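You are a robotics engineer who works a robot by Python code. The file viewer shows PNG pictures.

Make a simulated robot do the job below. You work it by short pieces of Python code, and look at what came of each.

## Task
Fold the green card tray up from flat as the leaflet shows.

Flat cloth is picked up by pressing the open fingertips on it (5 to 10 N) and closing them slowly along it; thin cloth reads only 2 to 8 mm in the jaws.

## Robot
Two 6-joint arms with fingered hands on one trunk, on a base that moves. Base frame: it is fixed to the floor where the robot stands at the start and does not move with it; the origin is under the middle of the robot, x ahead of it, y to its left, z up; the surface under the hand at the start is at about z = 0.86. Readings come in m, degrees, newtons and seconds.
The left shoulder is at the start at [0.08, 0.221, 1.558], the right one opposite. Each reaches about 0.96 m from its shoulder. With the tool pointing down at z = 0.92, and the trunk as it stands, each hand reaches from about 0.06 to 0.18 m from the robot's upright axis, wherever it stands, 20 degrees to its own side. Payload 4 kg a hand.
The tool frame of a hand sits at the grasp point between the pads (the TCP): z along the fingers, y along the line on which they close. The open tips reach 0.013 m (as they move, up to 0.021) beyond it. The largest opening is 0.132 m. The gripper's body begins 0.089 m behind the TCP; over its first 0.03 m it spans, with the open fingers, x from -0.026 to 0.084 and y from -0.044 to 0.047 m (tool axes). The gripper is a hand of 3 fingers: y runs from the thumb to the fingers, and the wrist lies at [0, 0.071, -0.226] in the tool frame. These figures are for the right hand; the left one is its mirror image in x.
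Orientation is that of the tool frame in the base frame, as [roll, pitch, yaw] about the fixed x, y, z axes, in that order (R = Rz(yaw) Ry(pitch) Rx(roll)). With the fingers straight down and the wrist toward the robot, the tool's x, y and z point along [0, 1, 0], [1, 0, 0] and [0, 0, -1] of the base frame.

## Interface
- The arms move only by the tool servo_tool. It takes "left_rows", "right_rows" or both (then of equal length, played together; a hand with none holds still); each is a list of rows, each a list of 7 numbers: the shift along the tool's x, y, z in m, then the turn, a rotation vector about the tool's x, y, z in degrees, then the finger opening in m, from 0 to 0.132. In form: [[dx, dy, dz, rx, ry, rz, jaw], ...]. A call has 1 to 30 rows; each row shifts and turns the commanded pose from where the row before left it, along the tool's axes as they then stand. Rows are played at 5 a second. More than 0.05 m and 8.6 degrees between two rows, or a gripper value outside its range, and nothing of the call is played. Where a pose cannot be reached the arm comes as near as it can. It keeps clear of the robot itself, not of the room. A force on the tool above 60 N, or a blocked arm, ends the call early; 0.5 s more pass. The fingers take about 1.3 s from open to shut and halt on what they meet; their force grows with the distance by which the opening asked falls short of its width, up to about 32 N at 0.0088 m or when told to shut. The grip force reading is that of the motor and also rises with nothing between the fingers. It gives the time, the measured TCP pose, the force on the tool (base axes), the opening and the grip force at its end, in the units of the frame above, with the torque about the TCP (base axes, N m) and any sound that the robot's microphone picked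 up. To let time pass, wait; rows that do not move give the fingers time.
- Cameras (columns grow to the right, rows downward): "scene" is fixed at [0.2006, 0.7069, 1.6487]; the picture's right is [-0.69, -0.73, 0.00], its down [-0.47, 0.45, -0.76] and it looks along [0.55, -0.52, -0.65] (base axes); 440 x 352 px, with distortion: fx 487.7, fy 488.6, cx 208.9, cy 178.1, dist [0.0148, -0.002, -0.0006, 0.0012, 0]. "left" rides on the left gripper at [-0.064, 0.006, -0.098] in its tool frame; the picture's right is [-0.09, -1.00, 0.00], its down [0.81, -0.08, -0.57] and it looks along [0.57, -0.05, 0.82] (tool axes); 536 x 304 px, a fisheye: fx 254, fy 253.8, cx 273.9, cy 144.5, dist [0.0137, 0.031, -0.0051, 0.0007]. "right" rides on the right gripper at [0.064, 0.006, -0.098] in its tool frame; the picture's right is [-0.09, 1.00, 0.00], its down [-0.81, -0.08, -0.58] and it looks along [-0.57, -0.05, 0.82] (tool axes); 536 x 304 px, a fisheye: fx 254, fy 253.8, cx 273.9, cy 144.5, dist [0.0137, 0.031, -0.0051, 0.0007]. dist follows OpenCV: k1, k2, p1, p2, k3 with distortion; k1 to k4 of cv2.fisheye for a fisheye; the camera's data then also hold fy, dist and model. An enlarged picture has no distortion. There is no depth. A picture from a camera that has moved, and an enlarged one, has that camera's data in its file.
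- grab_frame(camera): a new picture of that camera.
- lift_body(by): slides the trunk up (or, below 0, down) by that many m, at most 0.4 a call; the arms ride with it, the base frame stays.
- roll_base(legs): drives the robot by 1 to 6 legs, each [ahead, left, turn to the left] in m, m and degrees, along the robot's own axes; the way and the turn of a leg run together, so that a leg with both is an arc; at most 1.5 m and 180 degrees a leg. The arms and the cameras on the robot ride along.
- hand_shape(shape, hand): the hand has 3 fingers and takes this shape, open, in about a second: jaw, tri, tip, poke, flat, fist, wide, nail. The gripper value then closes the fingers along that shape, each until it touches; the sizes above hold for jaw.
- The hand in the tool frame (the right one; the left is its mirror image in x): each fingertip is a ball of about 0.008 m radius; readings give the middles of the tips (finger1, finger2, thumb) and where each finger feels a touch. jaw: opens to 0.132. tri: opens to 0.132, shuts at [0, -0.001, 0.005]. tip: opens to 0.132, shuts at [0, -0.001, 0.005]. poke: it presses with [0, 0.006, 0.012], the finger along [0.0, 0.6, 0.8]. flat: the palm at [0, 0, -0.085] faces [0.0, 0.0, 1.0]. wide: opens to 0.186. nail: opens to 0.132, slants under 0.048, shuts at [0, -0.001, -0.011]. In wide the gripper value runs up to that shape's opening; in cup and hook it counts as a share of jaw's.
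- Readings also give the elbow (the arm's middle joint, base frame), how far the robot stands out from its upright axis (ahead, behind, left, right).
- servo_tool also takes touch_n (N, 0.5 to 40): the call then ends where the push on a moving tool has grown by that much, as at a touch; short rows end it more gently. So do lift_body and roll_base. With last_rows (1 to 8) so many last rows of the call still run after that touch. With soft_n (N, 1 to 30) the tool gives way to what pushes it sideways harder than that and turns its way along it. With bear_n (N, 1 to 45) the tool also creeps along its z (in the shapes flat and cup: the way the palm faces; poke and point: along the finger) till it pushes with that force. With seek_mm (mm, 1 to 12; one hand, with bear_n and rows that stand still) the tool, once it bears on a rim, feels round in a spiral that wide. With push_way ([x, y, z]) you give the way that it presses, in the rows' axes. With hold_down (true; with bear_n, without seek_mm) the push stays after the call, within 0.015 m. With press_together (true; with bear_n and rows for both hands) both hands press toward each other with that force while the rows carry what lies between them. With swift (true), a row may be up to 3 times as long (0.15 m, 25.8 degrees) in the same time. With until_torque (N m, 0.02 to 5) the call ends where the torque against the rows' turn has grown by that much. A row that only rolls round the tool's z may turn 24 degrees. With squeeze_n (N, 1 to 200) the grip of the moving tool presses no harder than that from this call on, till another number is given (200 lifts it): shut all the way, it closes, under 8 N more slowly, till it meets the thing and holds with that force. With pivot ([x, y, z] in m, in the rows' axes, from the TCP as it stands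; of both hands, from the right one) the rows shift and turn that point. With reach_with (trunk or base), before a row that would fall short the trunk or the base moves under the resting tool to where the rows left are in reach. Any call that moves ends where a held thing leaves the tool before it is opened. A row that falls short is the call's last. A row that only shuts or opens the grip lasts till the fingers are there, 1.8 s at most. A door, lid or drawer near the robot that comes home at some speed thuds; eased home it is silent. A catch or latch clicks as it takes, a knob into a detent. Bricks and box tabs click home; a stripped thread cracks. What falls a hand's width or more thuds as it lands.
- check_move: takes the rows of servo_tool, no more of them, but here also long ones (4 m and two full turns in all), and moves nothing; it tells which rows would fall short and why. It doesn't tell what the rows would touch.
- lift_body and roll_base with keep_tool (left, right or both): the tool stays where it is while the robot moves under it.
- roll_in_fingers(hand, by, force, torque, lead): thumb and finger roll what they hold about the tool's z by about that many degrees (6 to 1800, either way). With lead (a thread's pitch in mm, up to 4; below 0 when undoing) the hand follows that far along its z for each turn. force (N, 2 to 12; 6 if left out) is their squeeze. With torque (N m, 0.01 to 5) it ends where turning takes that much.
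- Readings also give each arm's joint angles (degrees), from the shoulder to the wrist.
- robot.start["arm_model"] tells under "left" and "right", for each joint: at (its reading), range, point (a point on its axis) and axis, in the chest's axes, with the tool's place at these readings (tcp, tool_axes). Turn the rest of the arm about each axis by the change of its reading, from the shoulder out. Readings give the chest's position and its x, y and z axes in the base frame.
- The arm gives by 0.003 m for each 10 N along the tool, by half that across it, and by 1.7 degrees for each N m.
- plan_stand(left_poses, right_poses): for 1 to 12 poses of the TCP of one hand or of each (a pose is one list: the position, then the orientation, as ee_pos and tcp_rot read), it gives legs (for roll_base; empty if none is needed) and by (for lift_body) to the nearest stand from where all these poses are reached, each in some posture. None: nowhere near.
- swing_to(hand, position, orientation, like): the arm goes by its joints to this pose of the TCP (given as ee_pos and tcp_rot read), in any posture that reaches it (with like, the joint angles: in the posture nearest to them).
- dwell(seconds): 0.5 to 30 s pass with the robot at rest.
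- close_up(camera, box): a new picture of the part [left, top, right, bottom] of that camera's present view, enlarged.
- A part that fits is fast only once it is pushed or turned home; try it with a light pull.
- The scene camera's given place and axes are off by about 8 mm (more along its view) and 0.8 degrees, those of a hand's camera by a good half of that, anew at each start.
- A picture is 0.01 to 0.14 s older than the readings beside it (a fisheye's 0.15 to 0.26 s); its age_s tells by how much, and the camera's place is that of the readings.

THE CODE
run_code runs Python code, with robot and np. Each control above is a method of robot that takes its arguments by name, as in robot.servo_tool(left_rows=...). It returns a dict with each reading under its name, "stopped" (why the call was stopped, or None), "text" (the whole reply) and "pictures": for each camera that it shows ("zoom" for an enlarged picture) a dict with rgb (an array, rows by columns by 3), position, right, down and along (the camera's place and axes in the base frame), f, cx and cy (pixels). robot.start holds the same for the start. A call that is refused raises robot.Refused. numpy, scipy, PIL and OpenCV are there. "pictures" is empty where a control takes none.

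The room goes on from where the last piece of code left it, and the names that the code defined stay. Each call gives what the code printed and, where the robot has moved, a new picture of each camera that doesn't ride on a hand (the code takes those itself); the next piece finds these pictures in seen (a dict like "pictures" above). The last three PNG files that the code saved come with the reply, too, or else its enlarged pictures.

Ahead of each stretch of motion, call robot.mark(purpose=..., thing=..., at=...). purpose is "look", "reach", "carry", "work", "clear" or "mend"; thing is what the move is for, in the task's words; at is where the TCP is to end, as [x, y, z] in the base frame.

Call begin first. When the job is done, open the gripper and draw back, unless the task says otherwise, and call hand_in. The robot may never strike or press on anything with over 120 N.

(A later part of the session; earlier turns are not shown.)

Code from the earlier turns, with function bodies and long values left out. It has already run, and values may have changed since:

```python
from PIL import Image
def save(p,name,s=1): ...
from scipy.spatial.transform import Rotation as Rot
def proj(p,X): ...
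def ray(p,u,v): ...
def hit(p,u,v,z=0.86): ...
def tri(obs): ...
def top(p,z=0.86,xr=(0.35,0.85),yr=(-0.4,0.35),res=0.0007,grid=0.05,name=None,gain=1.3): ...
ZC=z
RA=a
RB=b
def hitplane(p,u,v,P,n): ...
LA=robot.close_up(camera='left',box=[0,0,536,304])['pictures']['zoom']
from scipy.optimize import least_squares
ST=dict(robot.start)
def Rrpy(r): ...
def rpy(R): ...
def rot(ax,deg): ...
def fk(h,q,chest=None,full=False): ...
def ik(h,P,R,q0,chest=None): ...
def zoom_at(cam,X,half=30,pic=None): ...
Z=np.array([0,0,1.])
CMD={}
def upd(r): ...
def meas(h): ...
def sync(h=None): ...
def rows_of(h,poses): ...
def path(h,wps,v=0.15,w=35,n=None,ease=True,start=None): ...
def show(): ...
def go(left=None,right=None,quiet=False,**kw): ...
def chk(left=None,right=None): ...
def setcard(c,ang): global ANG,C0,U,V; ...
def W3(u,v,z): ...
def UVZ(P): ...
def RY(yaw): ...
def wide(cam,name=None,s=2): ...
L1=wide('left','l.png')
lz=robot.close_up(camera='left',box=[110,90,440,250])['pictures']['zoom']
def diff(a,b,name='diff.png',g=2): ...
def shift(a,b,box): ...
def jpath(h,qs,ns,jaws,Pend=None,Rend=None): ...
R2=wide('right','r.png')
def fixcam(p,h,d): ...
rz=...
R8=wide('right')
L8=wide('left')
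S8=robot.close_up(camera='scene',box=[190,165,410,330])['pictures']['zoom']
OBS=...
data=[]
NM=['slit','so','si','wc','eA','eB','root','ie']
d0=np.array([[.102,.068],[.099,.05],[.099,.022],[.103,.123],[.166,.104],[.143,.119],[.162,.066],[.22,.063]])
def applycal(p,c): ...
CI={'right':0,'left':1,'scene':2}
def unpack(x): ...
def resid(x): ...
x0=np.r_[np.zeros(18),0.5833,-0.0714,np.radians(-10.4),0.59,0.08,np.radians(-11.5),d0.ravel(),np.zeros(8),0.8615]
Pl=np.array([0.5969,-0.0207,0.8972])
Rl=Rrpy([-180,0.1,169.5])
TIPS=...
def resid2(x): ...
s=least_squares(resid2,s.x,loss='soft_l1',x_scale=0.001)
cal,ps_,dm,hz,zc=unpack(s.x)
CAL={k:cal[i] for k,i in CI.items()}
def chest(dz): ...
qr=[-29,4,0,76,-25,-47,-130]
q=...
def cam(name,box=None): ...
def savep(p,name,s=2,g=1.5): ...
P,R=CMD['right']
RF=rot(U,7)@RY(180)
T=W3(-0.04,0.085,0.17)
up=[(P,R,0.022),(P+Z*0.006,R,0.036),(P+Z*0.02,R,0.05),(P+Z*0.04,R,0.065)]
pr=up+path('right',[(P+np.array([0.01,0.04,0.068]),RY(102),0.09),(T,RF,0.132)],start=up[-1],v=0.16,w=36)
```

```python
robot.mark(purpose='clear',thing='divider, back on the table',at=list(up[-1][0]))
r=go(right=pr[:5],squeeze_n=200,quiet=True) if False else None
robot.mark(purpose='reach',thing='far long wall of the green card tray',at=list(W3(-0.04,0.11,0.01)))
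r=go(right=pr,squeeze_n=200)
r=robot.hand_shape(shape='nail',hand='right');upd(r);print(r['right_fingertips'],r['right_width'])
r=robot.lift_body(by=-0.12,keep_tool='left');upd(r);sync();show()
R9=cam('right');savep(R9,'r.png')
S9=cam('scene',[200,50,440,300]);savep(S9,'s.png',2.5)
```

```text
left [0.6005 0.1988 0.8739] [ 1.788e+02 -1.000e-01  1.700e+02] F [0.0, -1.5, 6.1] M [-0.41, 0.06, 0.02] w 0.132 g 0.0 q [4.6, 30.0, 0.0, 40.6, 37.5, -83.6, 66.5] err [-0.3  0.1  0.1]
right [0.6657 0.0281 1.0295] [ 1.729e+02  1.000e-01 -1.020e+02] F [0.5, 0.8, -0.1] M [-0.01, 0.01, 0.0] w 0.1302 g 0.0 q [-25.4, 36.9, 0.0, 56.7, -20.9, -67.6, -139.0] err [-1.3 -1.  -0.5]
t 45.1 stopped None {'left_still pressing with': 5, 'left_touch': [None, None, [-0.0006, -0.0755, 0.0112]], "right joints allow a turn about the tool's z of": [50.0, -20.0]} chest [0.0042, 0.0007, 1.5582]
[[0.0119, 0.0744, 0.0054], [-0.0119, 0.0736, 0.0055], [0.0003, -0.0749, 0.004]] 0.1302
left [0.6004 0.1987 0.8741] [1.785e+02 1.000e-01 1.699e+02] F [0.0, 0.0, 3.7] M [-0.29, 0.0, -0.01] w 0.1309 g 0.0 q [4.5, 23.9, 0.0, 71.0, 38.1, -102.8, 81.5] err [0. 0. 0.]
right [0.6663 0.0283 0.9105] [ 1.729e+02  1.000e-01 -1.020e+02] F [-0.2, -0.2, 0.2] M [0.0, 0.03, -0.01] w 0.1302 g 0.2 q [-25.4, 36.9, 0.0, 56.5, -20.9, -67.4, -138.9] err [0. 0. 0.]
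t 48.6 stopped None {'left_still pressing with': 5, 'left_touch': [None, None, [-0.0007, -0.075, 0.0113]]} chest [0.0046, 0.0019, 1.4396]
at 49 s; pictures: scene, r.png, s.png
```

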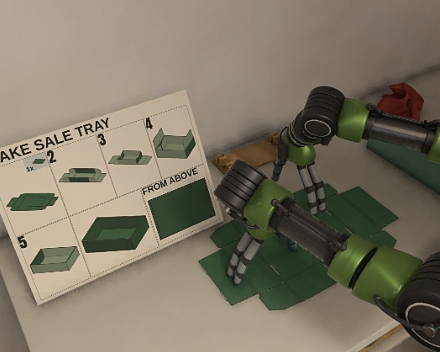

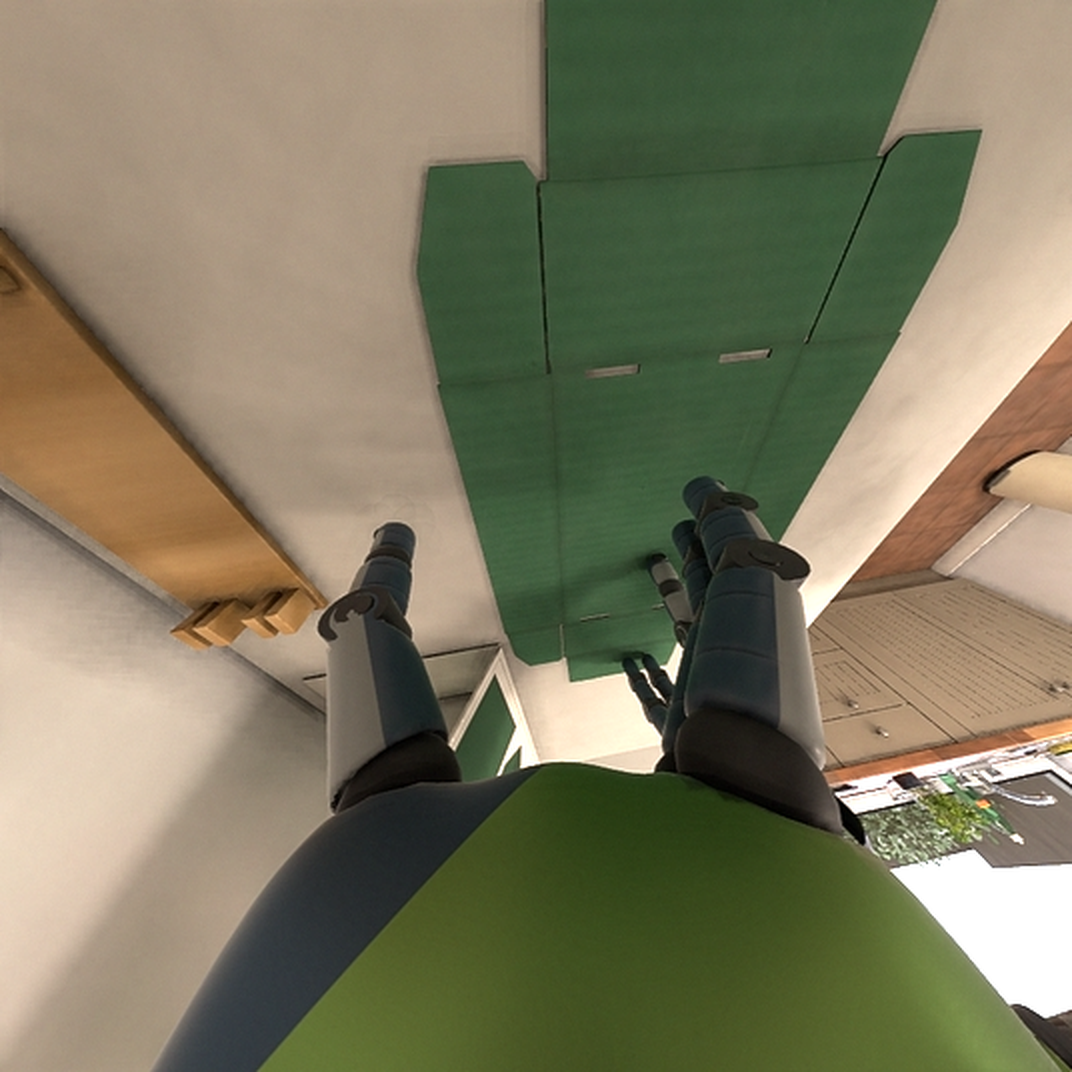

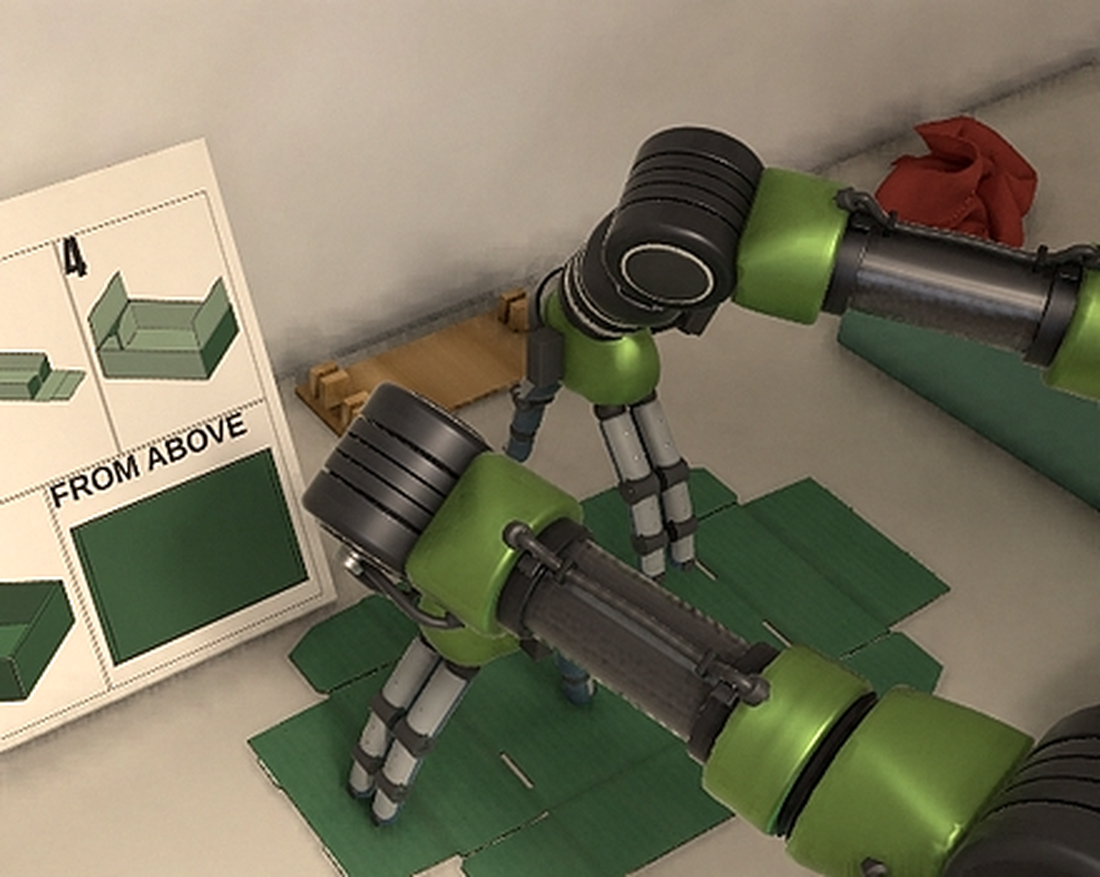

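```python
T=W3(-0.04,0.112,0.022)
robot.mark(purpose='reach',thing='far long wall of the green card tray',at=list(T))
r=go(right=path('right',[(T,RF,0.04)],n=6));print(ST['right_fingertips'])
P,R=meas('right');print([UVZ(P+R@np.array(t)).round(4) for t in ST['right_fingertips']])
rz=cam('right',[130,60,420,260]);savep(rz,'rz.png')
L9=cam('left');savep(L9,'l.png',g=1.8)
sz=cam('scene',[275,135,345,191]);savep(sz,'sz.png',2.5)
```

```text
left [0.6003 0.1988 0.8743] [178.7   0.  169.9] F [-0.2, -0.2, 4.0] M [-0.3, 0.08, 0.03] w 0.1315 g 0.0 q [4.5, 23.8, 0.0, 71.2, 38.3, -102.8, 81.5] err [-0.1  0.1  0.2]
right [0.6923 0.0239 0.8841] [ 173.2   -0.3 -101.7] F [0.0, -0.1, 0.2] M [0.03, 0.01, 0.0] w 0.0432 g 0.0 q [-24.1, 43.6, 0.0, 39.7, -22.5, -57.3, -136.5] err [-1.1  0.4  2.1]
t 50.4 stopped None {'left_still pressing with': 5, 'left_touch': [None, None, [0.0005, -0.0752, 0.0109]], "right joints allow a turn about the tool's z of": [20.0, -20.0]} chest [0.0048, 0.0019, 1.4395]
[[0.0115, 0.0297, -0.0086], [-0.012, 0.0305, -0.0079], [-0.0008, -0.0295, -0.0096]]
[array([-0.0514,  0.0824,  0.0362]), array([-0.0279,  0.0815,  0.0355]), array([-0.0389,  0.1413,  0.0301])]
at 50 s; pictures: scene, rz.png, l.png, sz.png
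```

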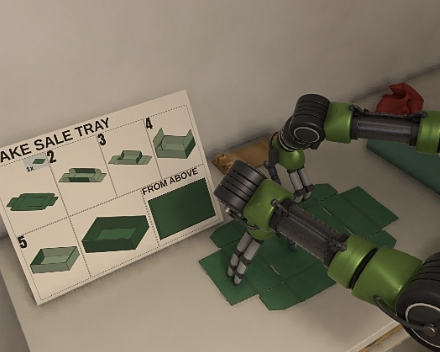

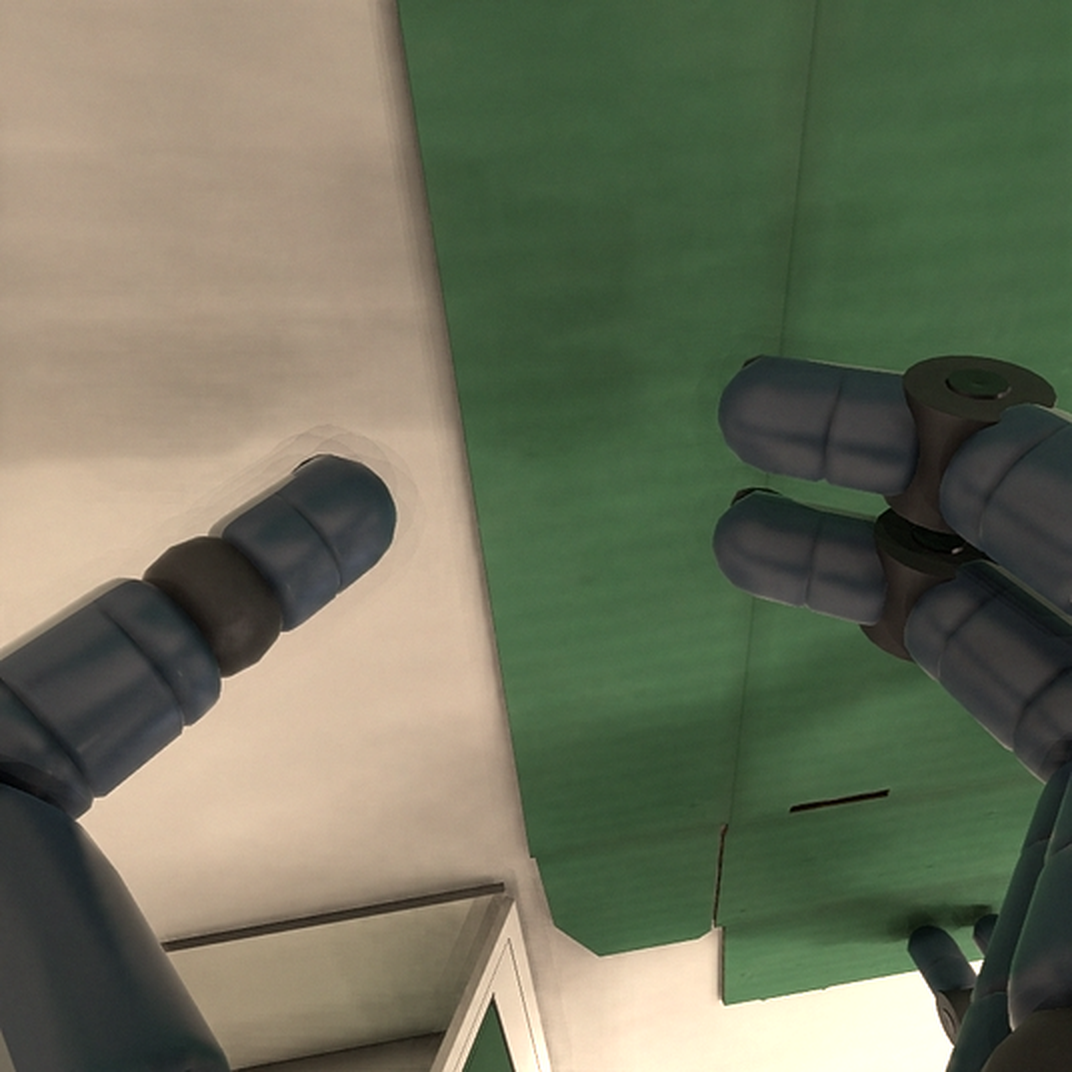

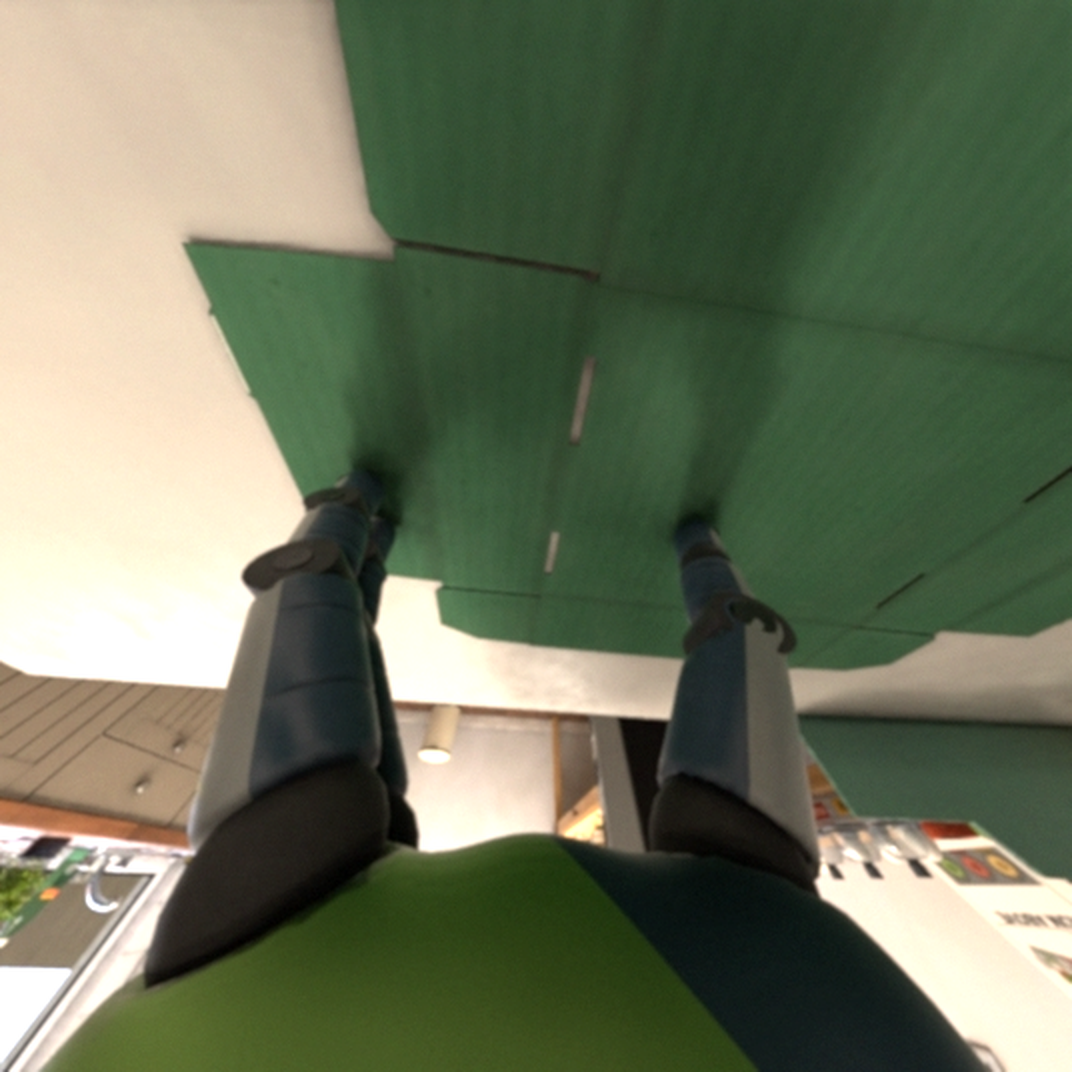

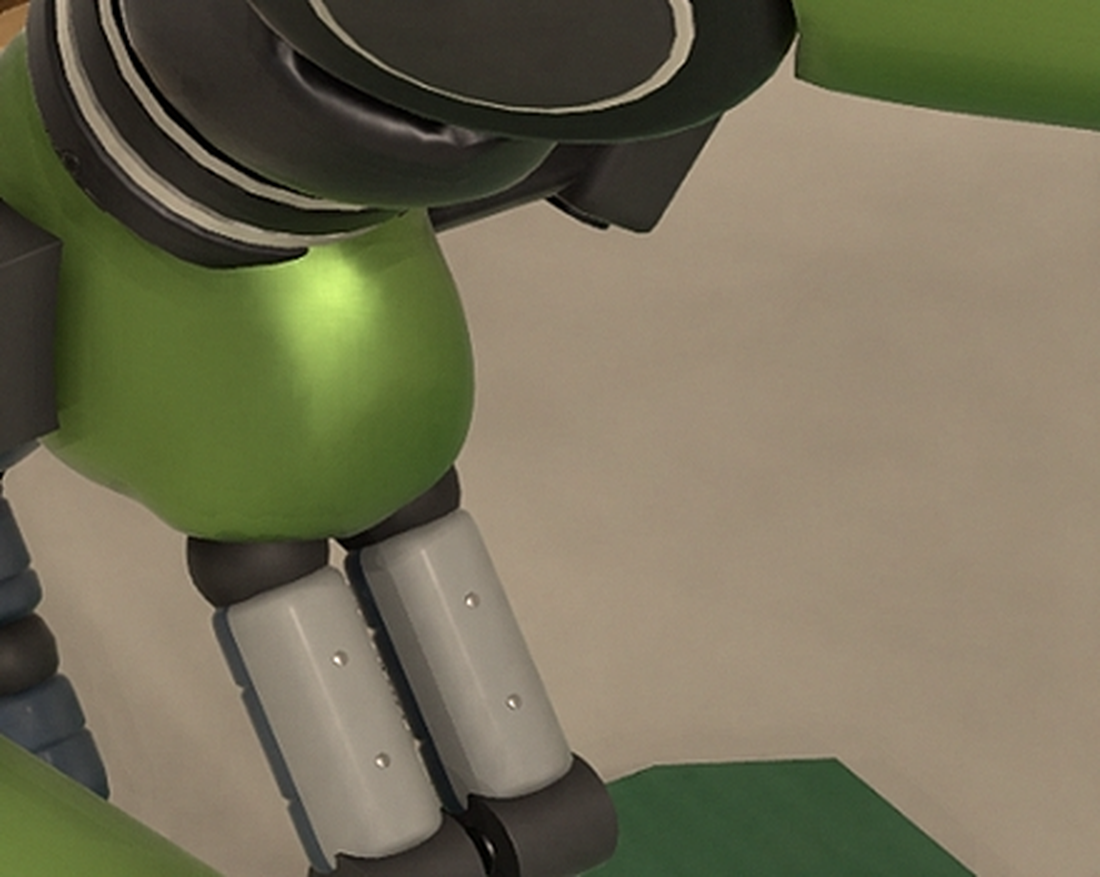

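```python
sync('left');P,R=CMD['left']
robot.mark(purpose='work',thing='green card tray, hold its floor down',at=list(P))
r=go(left=[(P,R,0.132)]*3,bear_n=12,hold_down=True,quiet=True)
P,R=CMD['right']
robot.mark(purpose='reach',thing='far long wall of the green card tray',at=list(W3(-0.04,0.105,0.003)))
ps=[(P-Z*d-V*e,R,0.04) for d,e in ((0.005,0.002),(0.010,0.004),(0.014,0.005),(0.017,0.005),(0.019,0.005),(0.021,0.005),(0.023,0.005),(0.025,0.005))]
r=go(right=ps,touch_n=2.0)
def tipsw(h):
    P,R=meas(h);return [UVZ(P+R@np.array(t)).round(4) for t in ST[h+'_fingertips']]
print(ST['right_fingertips'],tipsw('right'))
rz=cam('right',[170,100,300,200]);savep(rz,'rz.png')
```

```text
left [0.6009 0.2    0.8733] [179.5   0.2 169.8] F [0.7, 1.0, 11.0] M [-0.65, 0.14, -0.01] w 0.1319 g 0.1 q [4.8, 24.1, 0.0, 70.3, 38.9, -102.7, 80.9] err [ 0.3 -0.1 -1.6]
right [0.6875 0.0259 0.8611] [ 173.3   -0.3 -101.6] F [-0.3, -0.1, 1.5] M [-0.02, -0.02, 0.01] w 0.0405 g 0.0 q [-24.4, 44.7, 0.0, 33.9, -24.0, -53.1, -134.0] err [0. 0. 0.]
t 53.4 stopped stopped in row 8 (right hand): the force on the tool changed by as much as was asked; the commanded pose now lies on the row's line, as far along as the tool got {'left_still pressing with': 12, 'left_touch': [[-0.011, 0.0739, 0.0129], [0.0119, 0.074, 0.0115], [0.0004, -0.0754, 0.011]], 'right_touch': [None, None, [-0.0018, -0.029, -0.0009]], "right joints allow a turn about the tool's z of": [10.0, -20.0], 'stopped in row 8 (right hand)': "the force on the tool changed by as much as was asked; the commanded pose now lies on the row's line, as far along as the tool got"} chest [0.0026, 0.0017, 1.4406]
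[[0.0117, 0.0292, -0.0113], [-0.0118, 0.0286, -0.0104], [-0.0001, -0.0283, -0.0121]] [array([-0.0506,  0.0781,  0.0158]), array([-0.0271,  0.0785,  0.0147]), array([-0.0386,  0.1353,  0.0098])]
at 53 s; pictures: scene, rz.png
```

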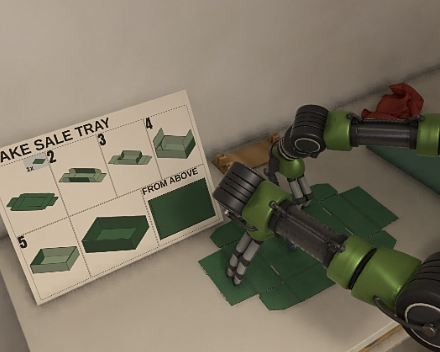

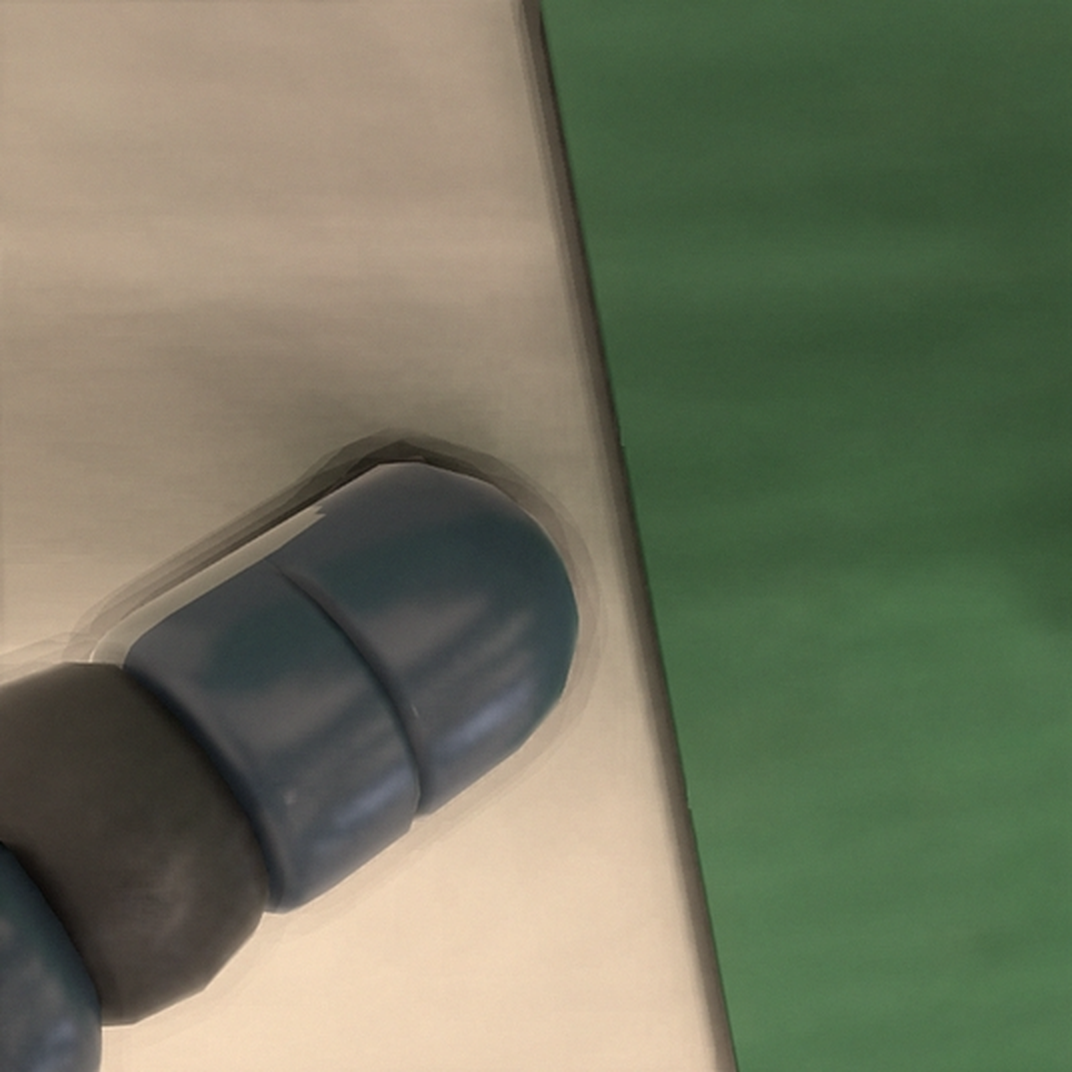

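```python
sync('right');P,R=CMD['right']
robot.mark(purpose='work',thing='far long wall of the green card tray',at=list(P-V*0.014))
ps=[(P-V*e,R,0.04) for e in (0.002,0.005,0.008,0.010,0.012,0.0135,0.015,0.015,0.015)]
r=go(right=ps,bear_n=3,push_way=[float(t) for t in R.T@(-Z)])
print(ST['right_fingertips'],tipsw('right'))
rz2=cam('right',[170,100,300,200]);savep(rz2,'rz.png')
L10=cam('left');diff(L9,L10)
```

```text
left [0.6009 0.2001 0.8732] [179.5   0.2 169.8] F [-1.0, 2.3, 13.1] M [-0.71, 0.16, -0.05] w 0.1313 g 0.0 q [4.9, 24.1, 0.0, 70.4, 38.9, -102.7, 80.9] err [ 0.3  0.  -1.7]
right [0.6747 0.0286 0.8621] [ 173.8   -0.2 -101.6] F [5.1, -1.8, 2.7] M [-0.01, -0.08, -0.03] w 0.0415 g 0.0 q [-25.2, 40.5, 0.0, 42.0, -23.6, -56.7, -134.7] err [0. 0. 0.]
t 55.8 stopped None {'left_mean force': [-0.37, 1.92, 11.87], 'left_still pressing with': 12, 'left_touch': [[-0.0114, 0.0739, 0.0116], [0.0118, 0.0741, 0.0125], [0.0004, -0.0758, 0.0113]], 'right_mean force': [4.83, -1.43, 3.55], 'right_touch': [None, None, [-0.0004, -0.0311, -0.0017]], "right joints allow a turn about the tool's z of": [20.0, -20.0]} chest [0.003, 0.0014, 1.4406]
[[0.0117, 0.0292, -0.0113], [-0.0118, 0.0286, -0.0104], [0.0001, -0.0308, -0.0109]] [array([-0.0506,  0.0649,  0.0165]), array([-0.0271,  0.0653,  0.0155]), array([-0.0388,  0.1245,  0.0096])]
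at 56 s; pictures: scene, rz.png, diff.png
```

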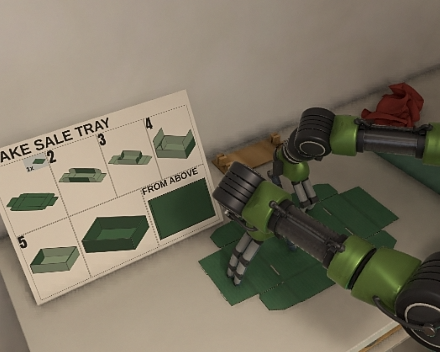

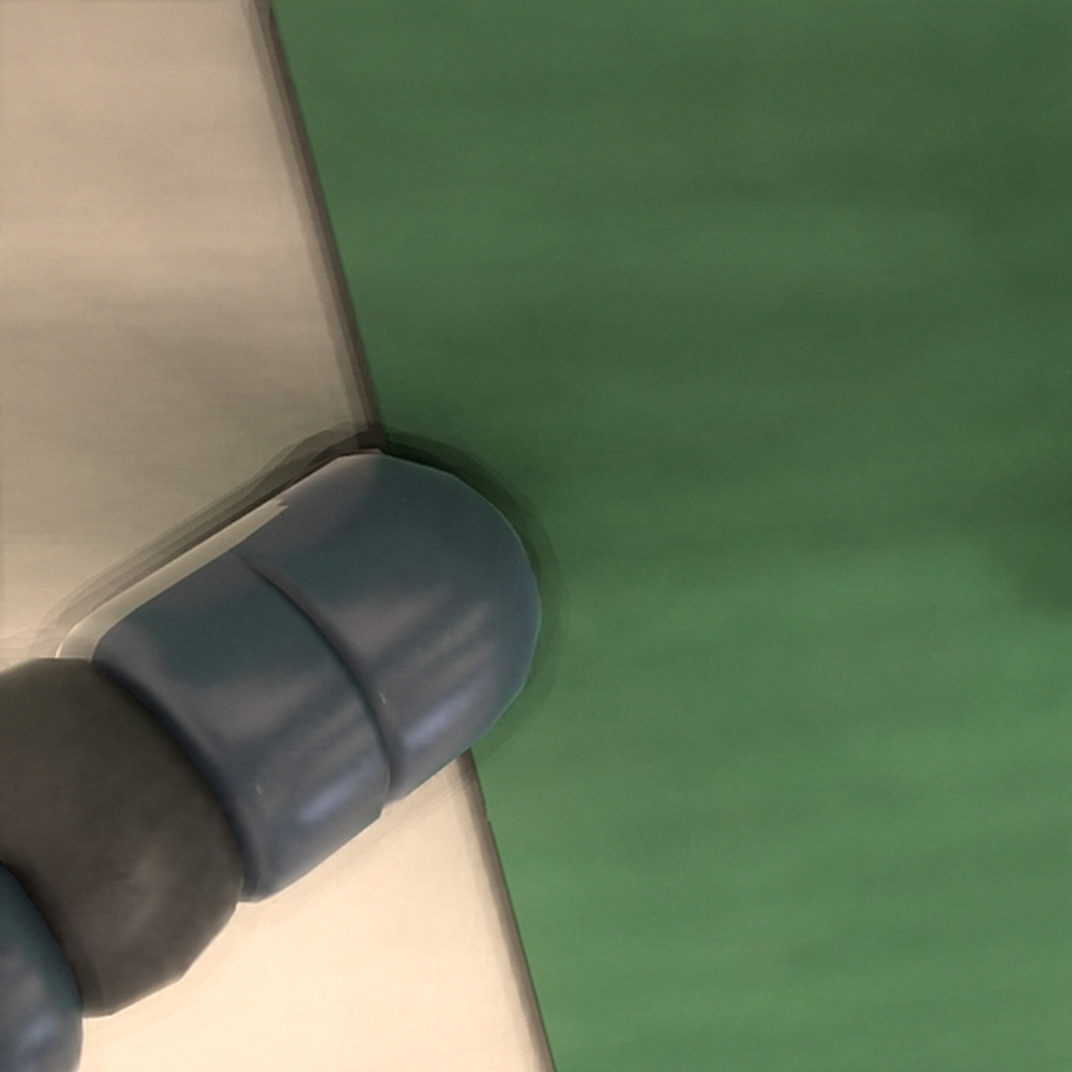

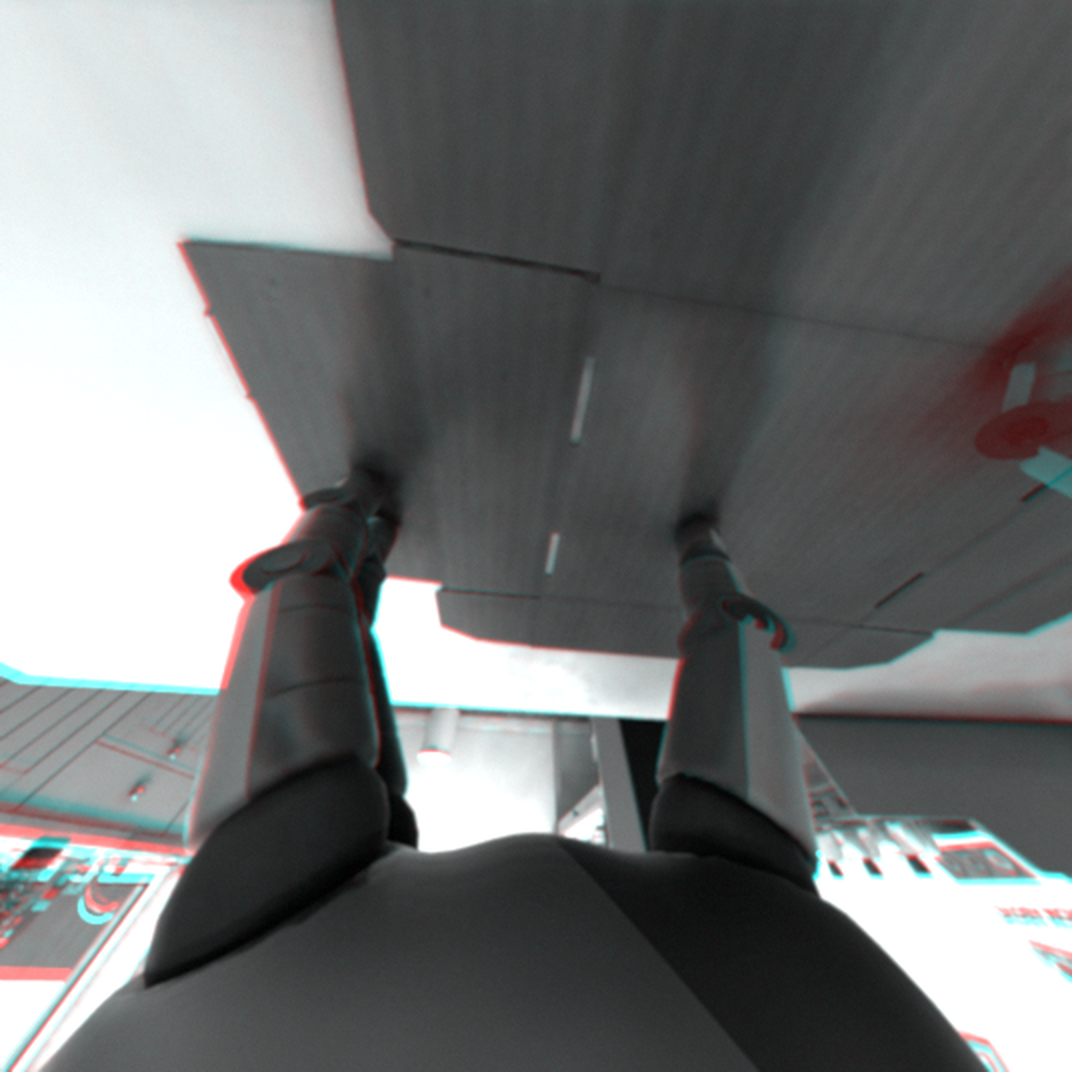

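```python
sync('right');P,R=CMD['right'];PA=P.copy();RA_=R.copy()
rc=0.052
def arcd(phi,r=rc,r0=rc): return V*(r*np.cos(np.radians(phi))-r0)+Z*r*np.sin(np.radians(phi))
robot.mark(purpose='work',thing='far long wall of the green card tray',at=list(PA+arcd(110)))
r=go(right=[(PA+arcd(f),R,0.04) for f in (1.5,4,8,13,18,22,25)])
print(ST['right_fingertips'],tipsw('right'))
rz2=cam('right',[130,60,420,260]);savep(rz2,'rz.png')
L10=cam('left');savep(L10,'l.png',g=1.8)
```

```text
left [0.6002 0.1993 0.8731] [179.4   0.2 169.5] F [-2.2, 1.9, 11.8] M [-0.65, 0.15, -0.23] w 0.1314 g 0.1 q [4.8, 24.1, 0.0, 70.2, 38.7, -102.9, 80.6] err [-0.4 -0.8 -1.8]
right [0.6681 0.0305 0.8833] [ 173.2    0.  -101.6] F [0.4, -0.2, -0.3] M [0.01, 0.02, 0.0] w 0.04 g 0.0 q [-25.4, 38.2, 0.0, 49.5, -22.0, -61.9, -136.9] err [-1.8  0.9 -0.8]
t 57.7 stopped None {'left_still pressing with': 12, 'left_touch': [[-0.0121, 0.0738, 0.0121], [0.0119, 0.0746, 0.0112], [-0.0008, -0.0751, 0.0103]], "right joints allow a turn about the tool's z of": [30.0, -20.0]} chest [0.0021, 0.0016, 1.4406]
[[0.0117, 0.0292, -0.0113], [-0.0118, 0.0286, -0.0104], [0.0006, -0.0283, -0.0119]] [array([-0.0502,  0.0582,  0.038 ]), array([-0.0267,  0.0586,  0.037 ]), array([-0.0388,  0.1153,  0.0318])]
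at 58 s; pictures: scene, rz.png, l.png
```

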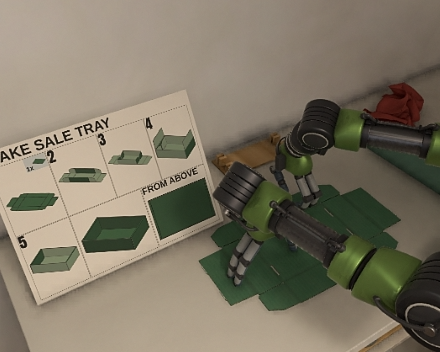

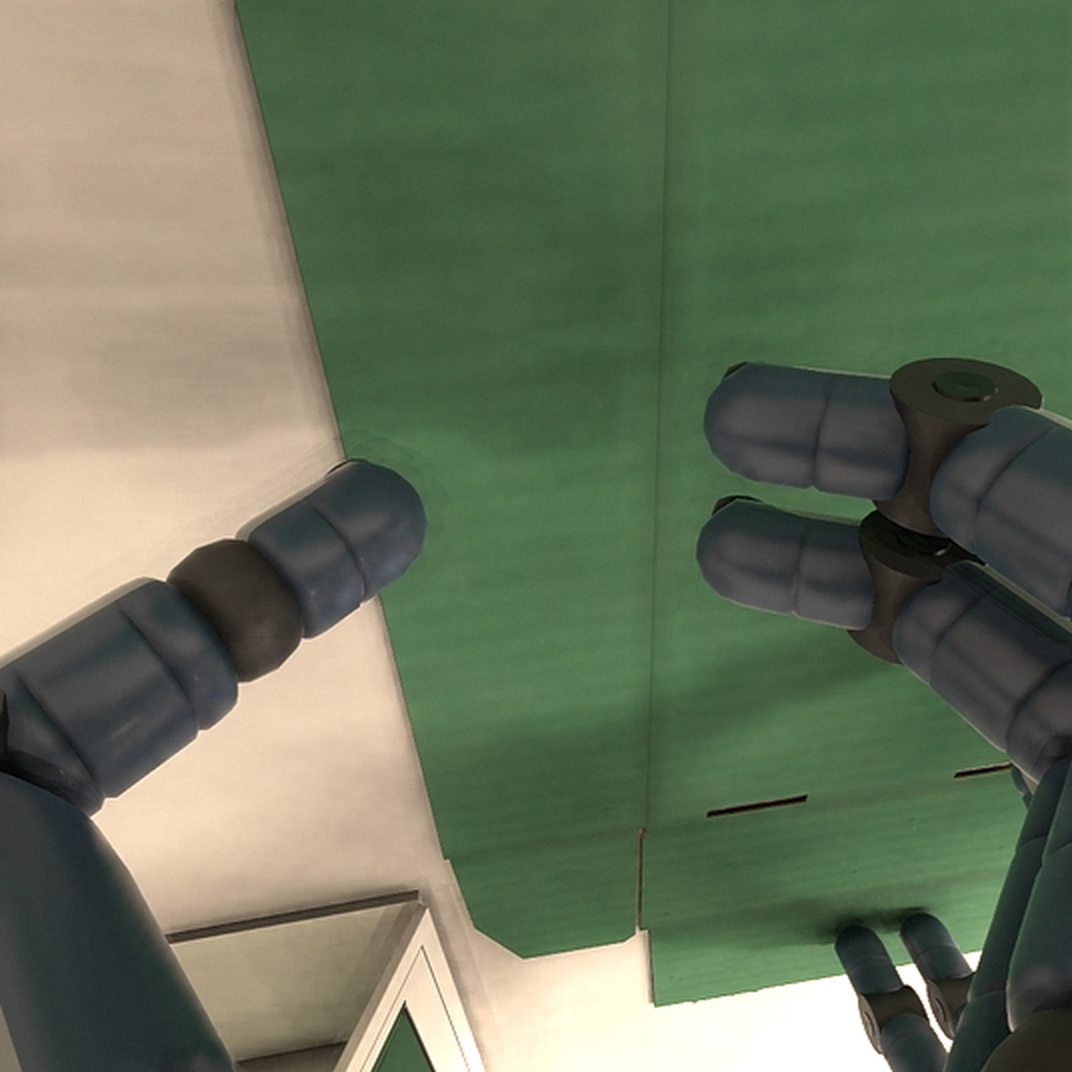

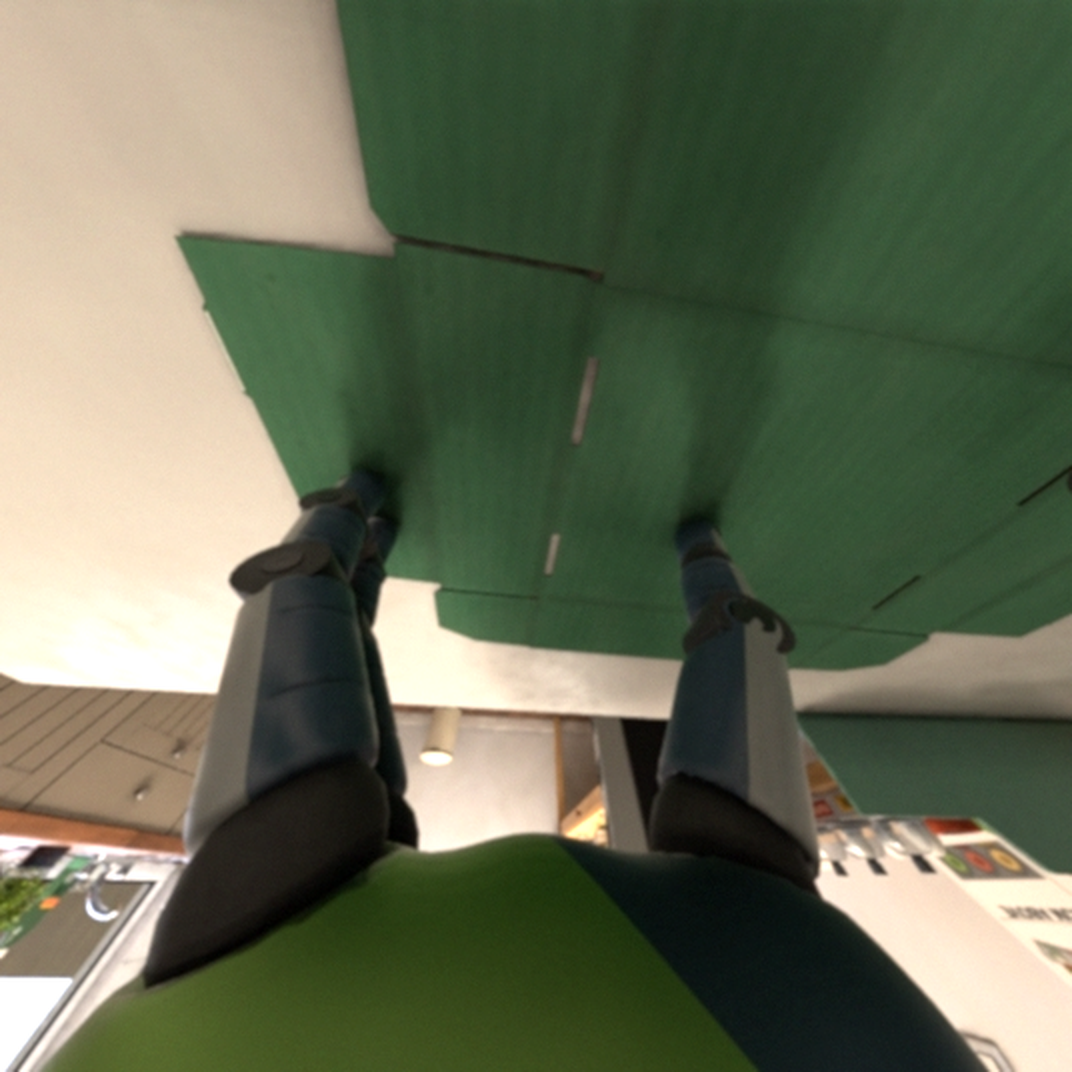

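```python
a=cam('scene',[224,268,248,290]);savep(a,'a.png',2,2.0)
P,R=meas('right')
def toolpt(p,u,v,x,h='right'):
    P,R=meas(h);X=hitplane(p,u,v,P+R[:,0]*x,R[:,0]);return (R.T@(X-P)*1000).round(1)
for nm,u,v,x in [('th ball',368,518,0),('th dip',238,608,0),('f1 ball',762,422,.012),('f1 dip top',967,385,.021),('f2 ball',750,552,-.012),('f2 nail a',716,505,-.008),('f2 nail b',757,499,-.008)]:
    print(nm,toolpt(rz2,u/2,v/2,x))
b=cam('right',[300,125,370,185]);savep(b,'b.png',2,2.0)
u,v=proj(robot.grab_frame(camera='left')['pictures']['left'],P+R@np.array([0,0.028,-0.01]))[0];print(u,v)
c=cam('left',[440,60,536,200]);savep(c,'c.png',2,2.0)
```

```text
th ball [ -0.  -28.7 -12.3]
th dip [ -0.  -42.8 -29. ]
f1 ball [ 12.   26.2 -13.9]
f1 dip top [ 21.   45.9 -23.6]
f2 ball [-12.   26.7 -12.1]
f2 nail a [-8.  22.8 -5.3]
f2 nail b [-8.  29.2 -4.5]
590.1929366318188 75.29387133786489
at 58 s; pictures: a.png, b.png, c.png
```

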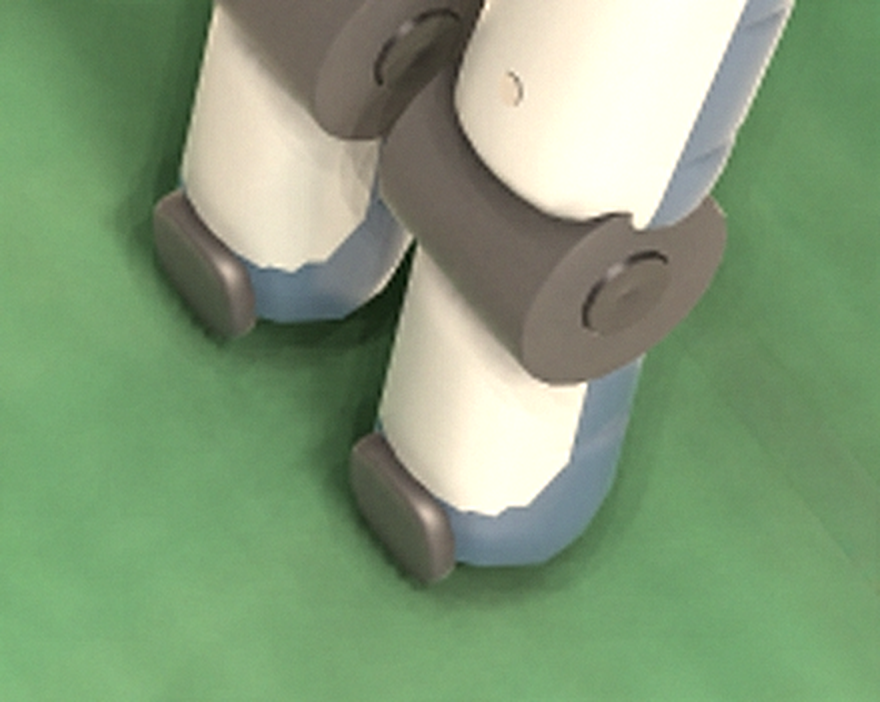

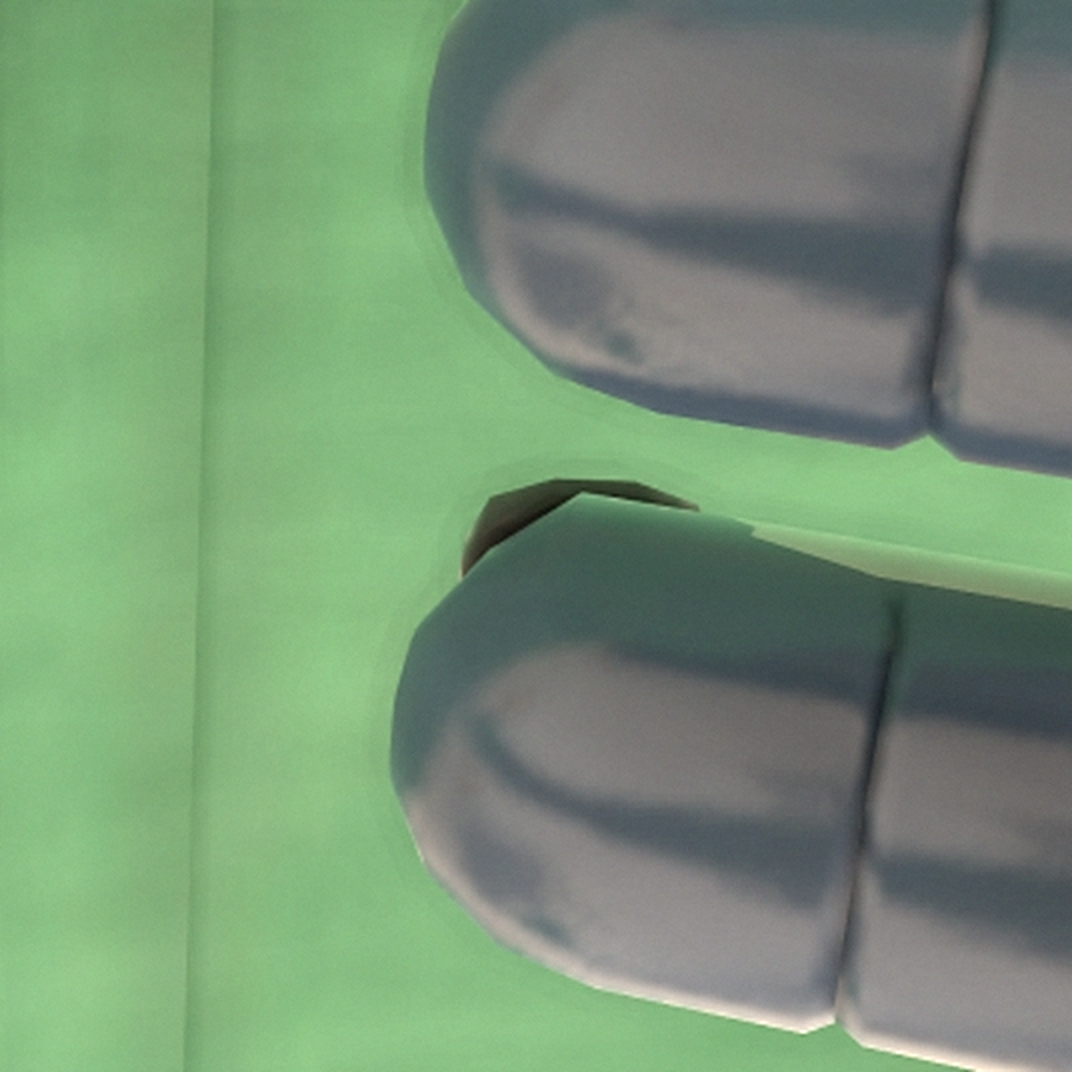

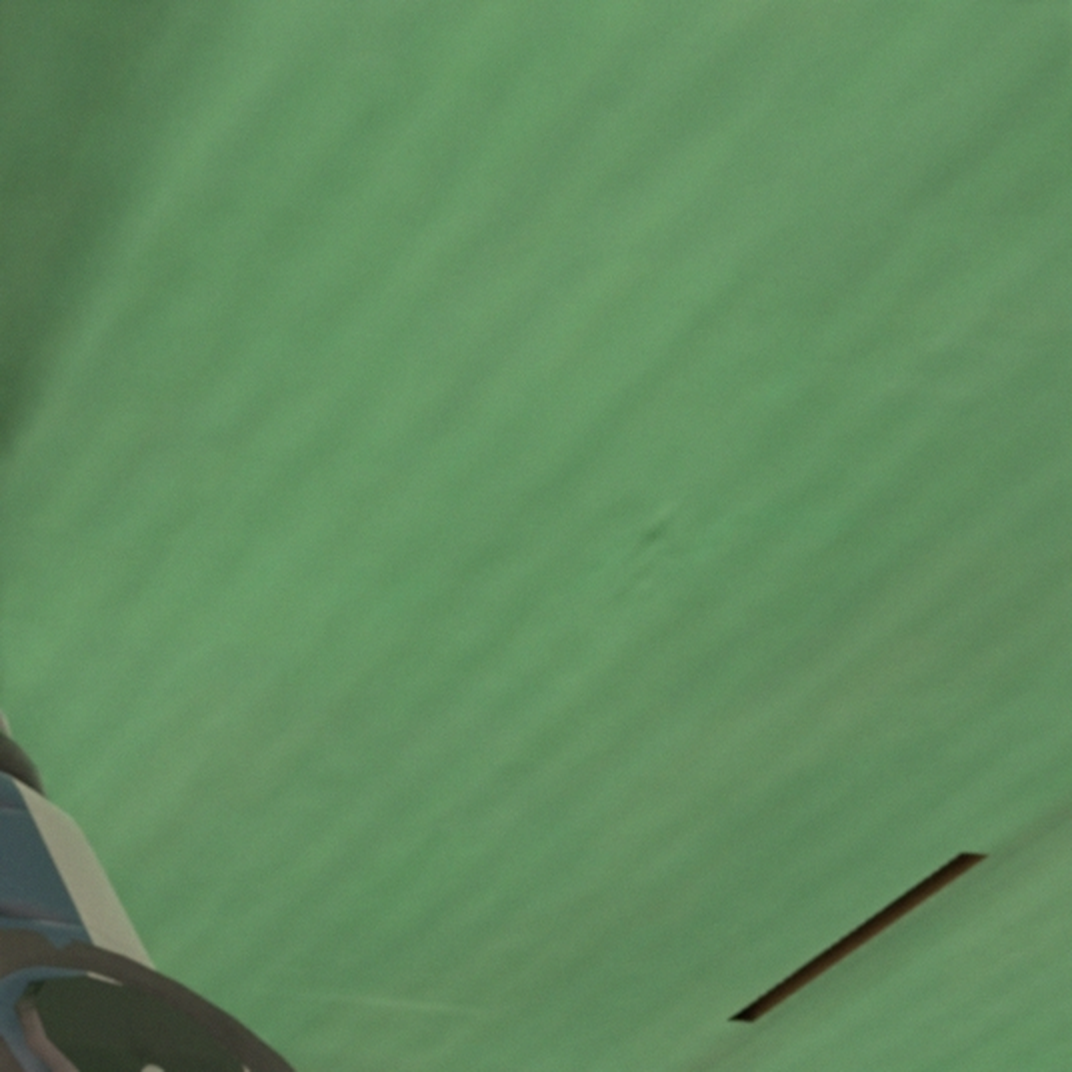

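```python
def tp(pic_intr,u,v,x):
    q=dict(rz2);q.update({k:pic_intr[k] for k in('f','cx','cy')});return toolpt(q,u/2,v/2,x)
def sl(a,b): d=a-b;return round(np.degrees(np.arctan2(abs(d[1]),d[2])),1),round(np.linalg.norm(d[1:]),1)
I=TIPS[0][0]
for nm,a_,b_ in [('jaw .04',(238,432),(85,585)),('jaw .021',(412,436),(220,590)),('jaw .01',(407,420),(232,572))]:
    a_=tp(I,*a_,0);b_=tp(I,*b_,0);print(nm,a_,b_,sl(a_,b_))
ee=robot.close_up(camera='right',box=[130,70,330,170])['pictures']['zoom']
a_=tp(ee,115,690,0);b_=tp(ee,92,800,0);print('.132',a_,b_,sl(a_,b_))
a_=tp(RB,738,235,.012);b_=tp(RB,822,250,.021);print('.132 f',a_,b_,sl(a_,b_))
a_=tp(I,918,257,.012);b_=tp(I,412,436,0);print(a_)
a_=tp(I,729,275,.012);b_=tp(I,992,250,.0215);print('.01 f',a_,b_,sl(a_,b_))
```

```text
jaw .04 [  0.  -29.6   4.2] [  0.  -38.1 -14.9] (np.float64(24.0), np.float64(20.9))
jaw .021 [  0.  -14.7   1.5] [  0.  -27.7 -16.7] (np.float64(35.5), np.float64(22.4))
jaw .01 [ -0.  -15.2   4. ] [  0.  -27.1 -14.7] (np.float64(32.5), np.float64(22.2))
.132 [  0.  -75.7   2.1] [  0.  -69.6 -15.9] (np.float64(18.7), np.float64(19.0))
.132 f [12.  70.3  1.6] [ 21.   66.  -20.4] (np.float64(11.1), np.float64(22.4))
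[12.  26.1  2.7]
.01 f [12.  11.6  2.3] [ 21.5  26.5 -14.8] (np.float64(41.1), np.float64(22.7))
at 58 s; pictures: 128_zoom.png
```

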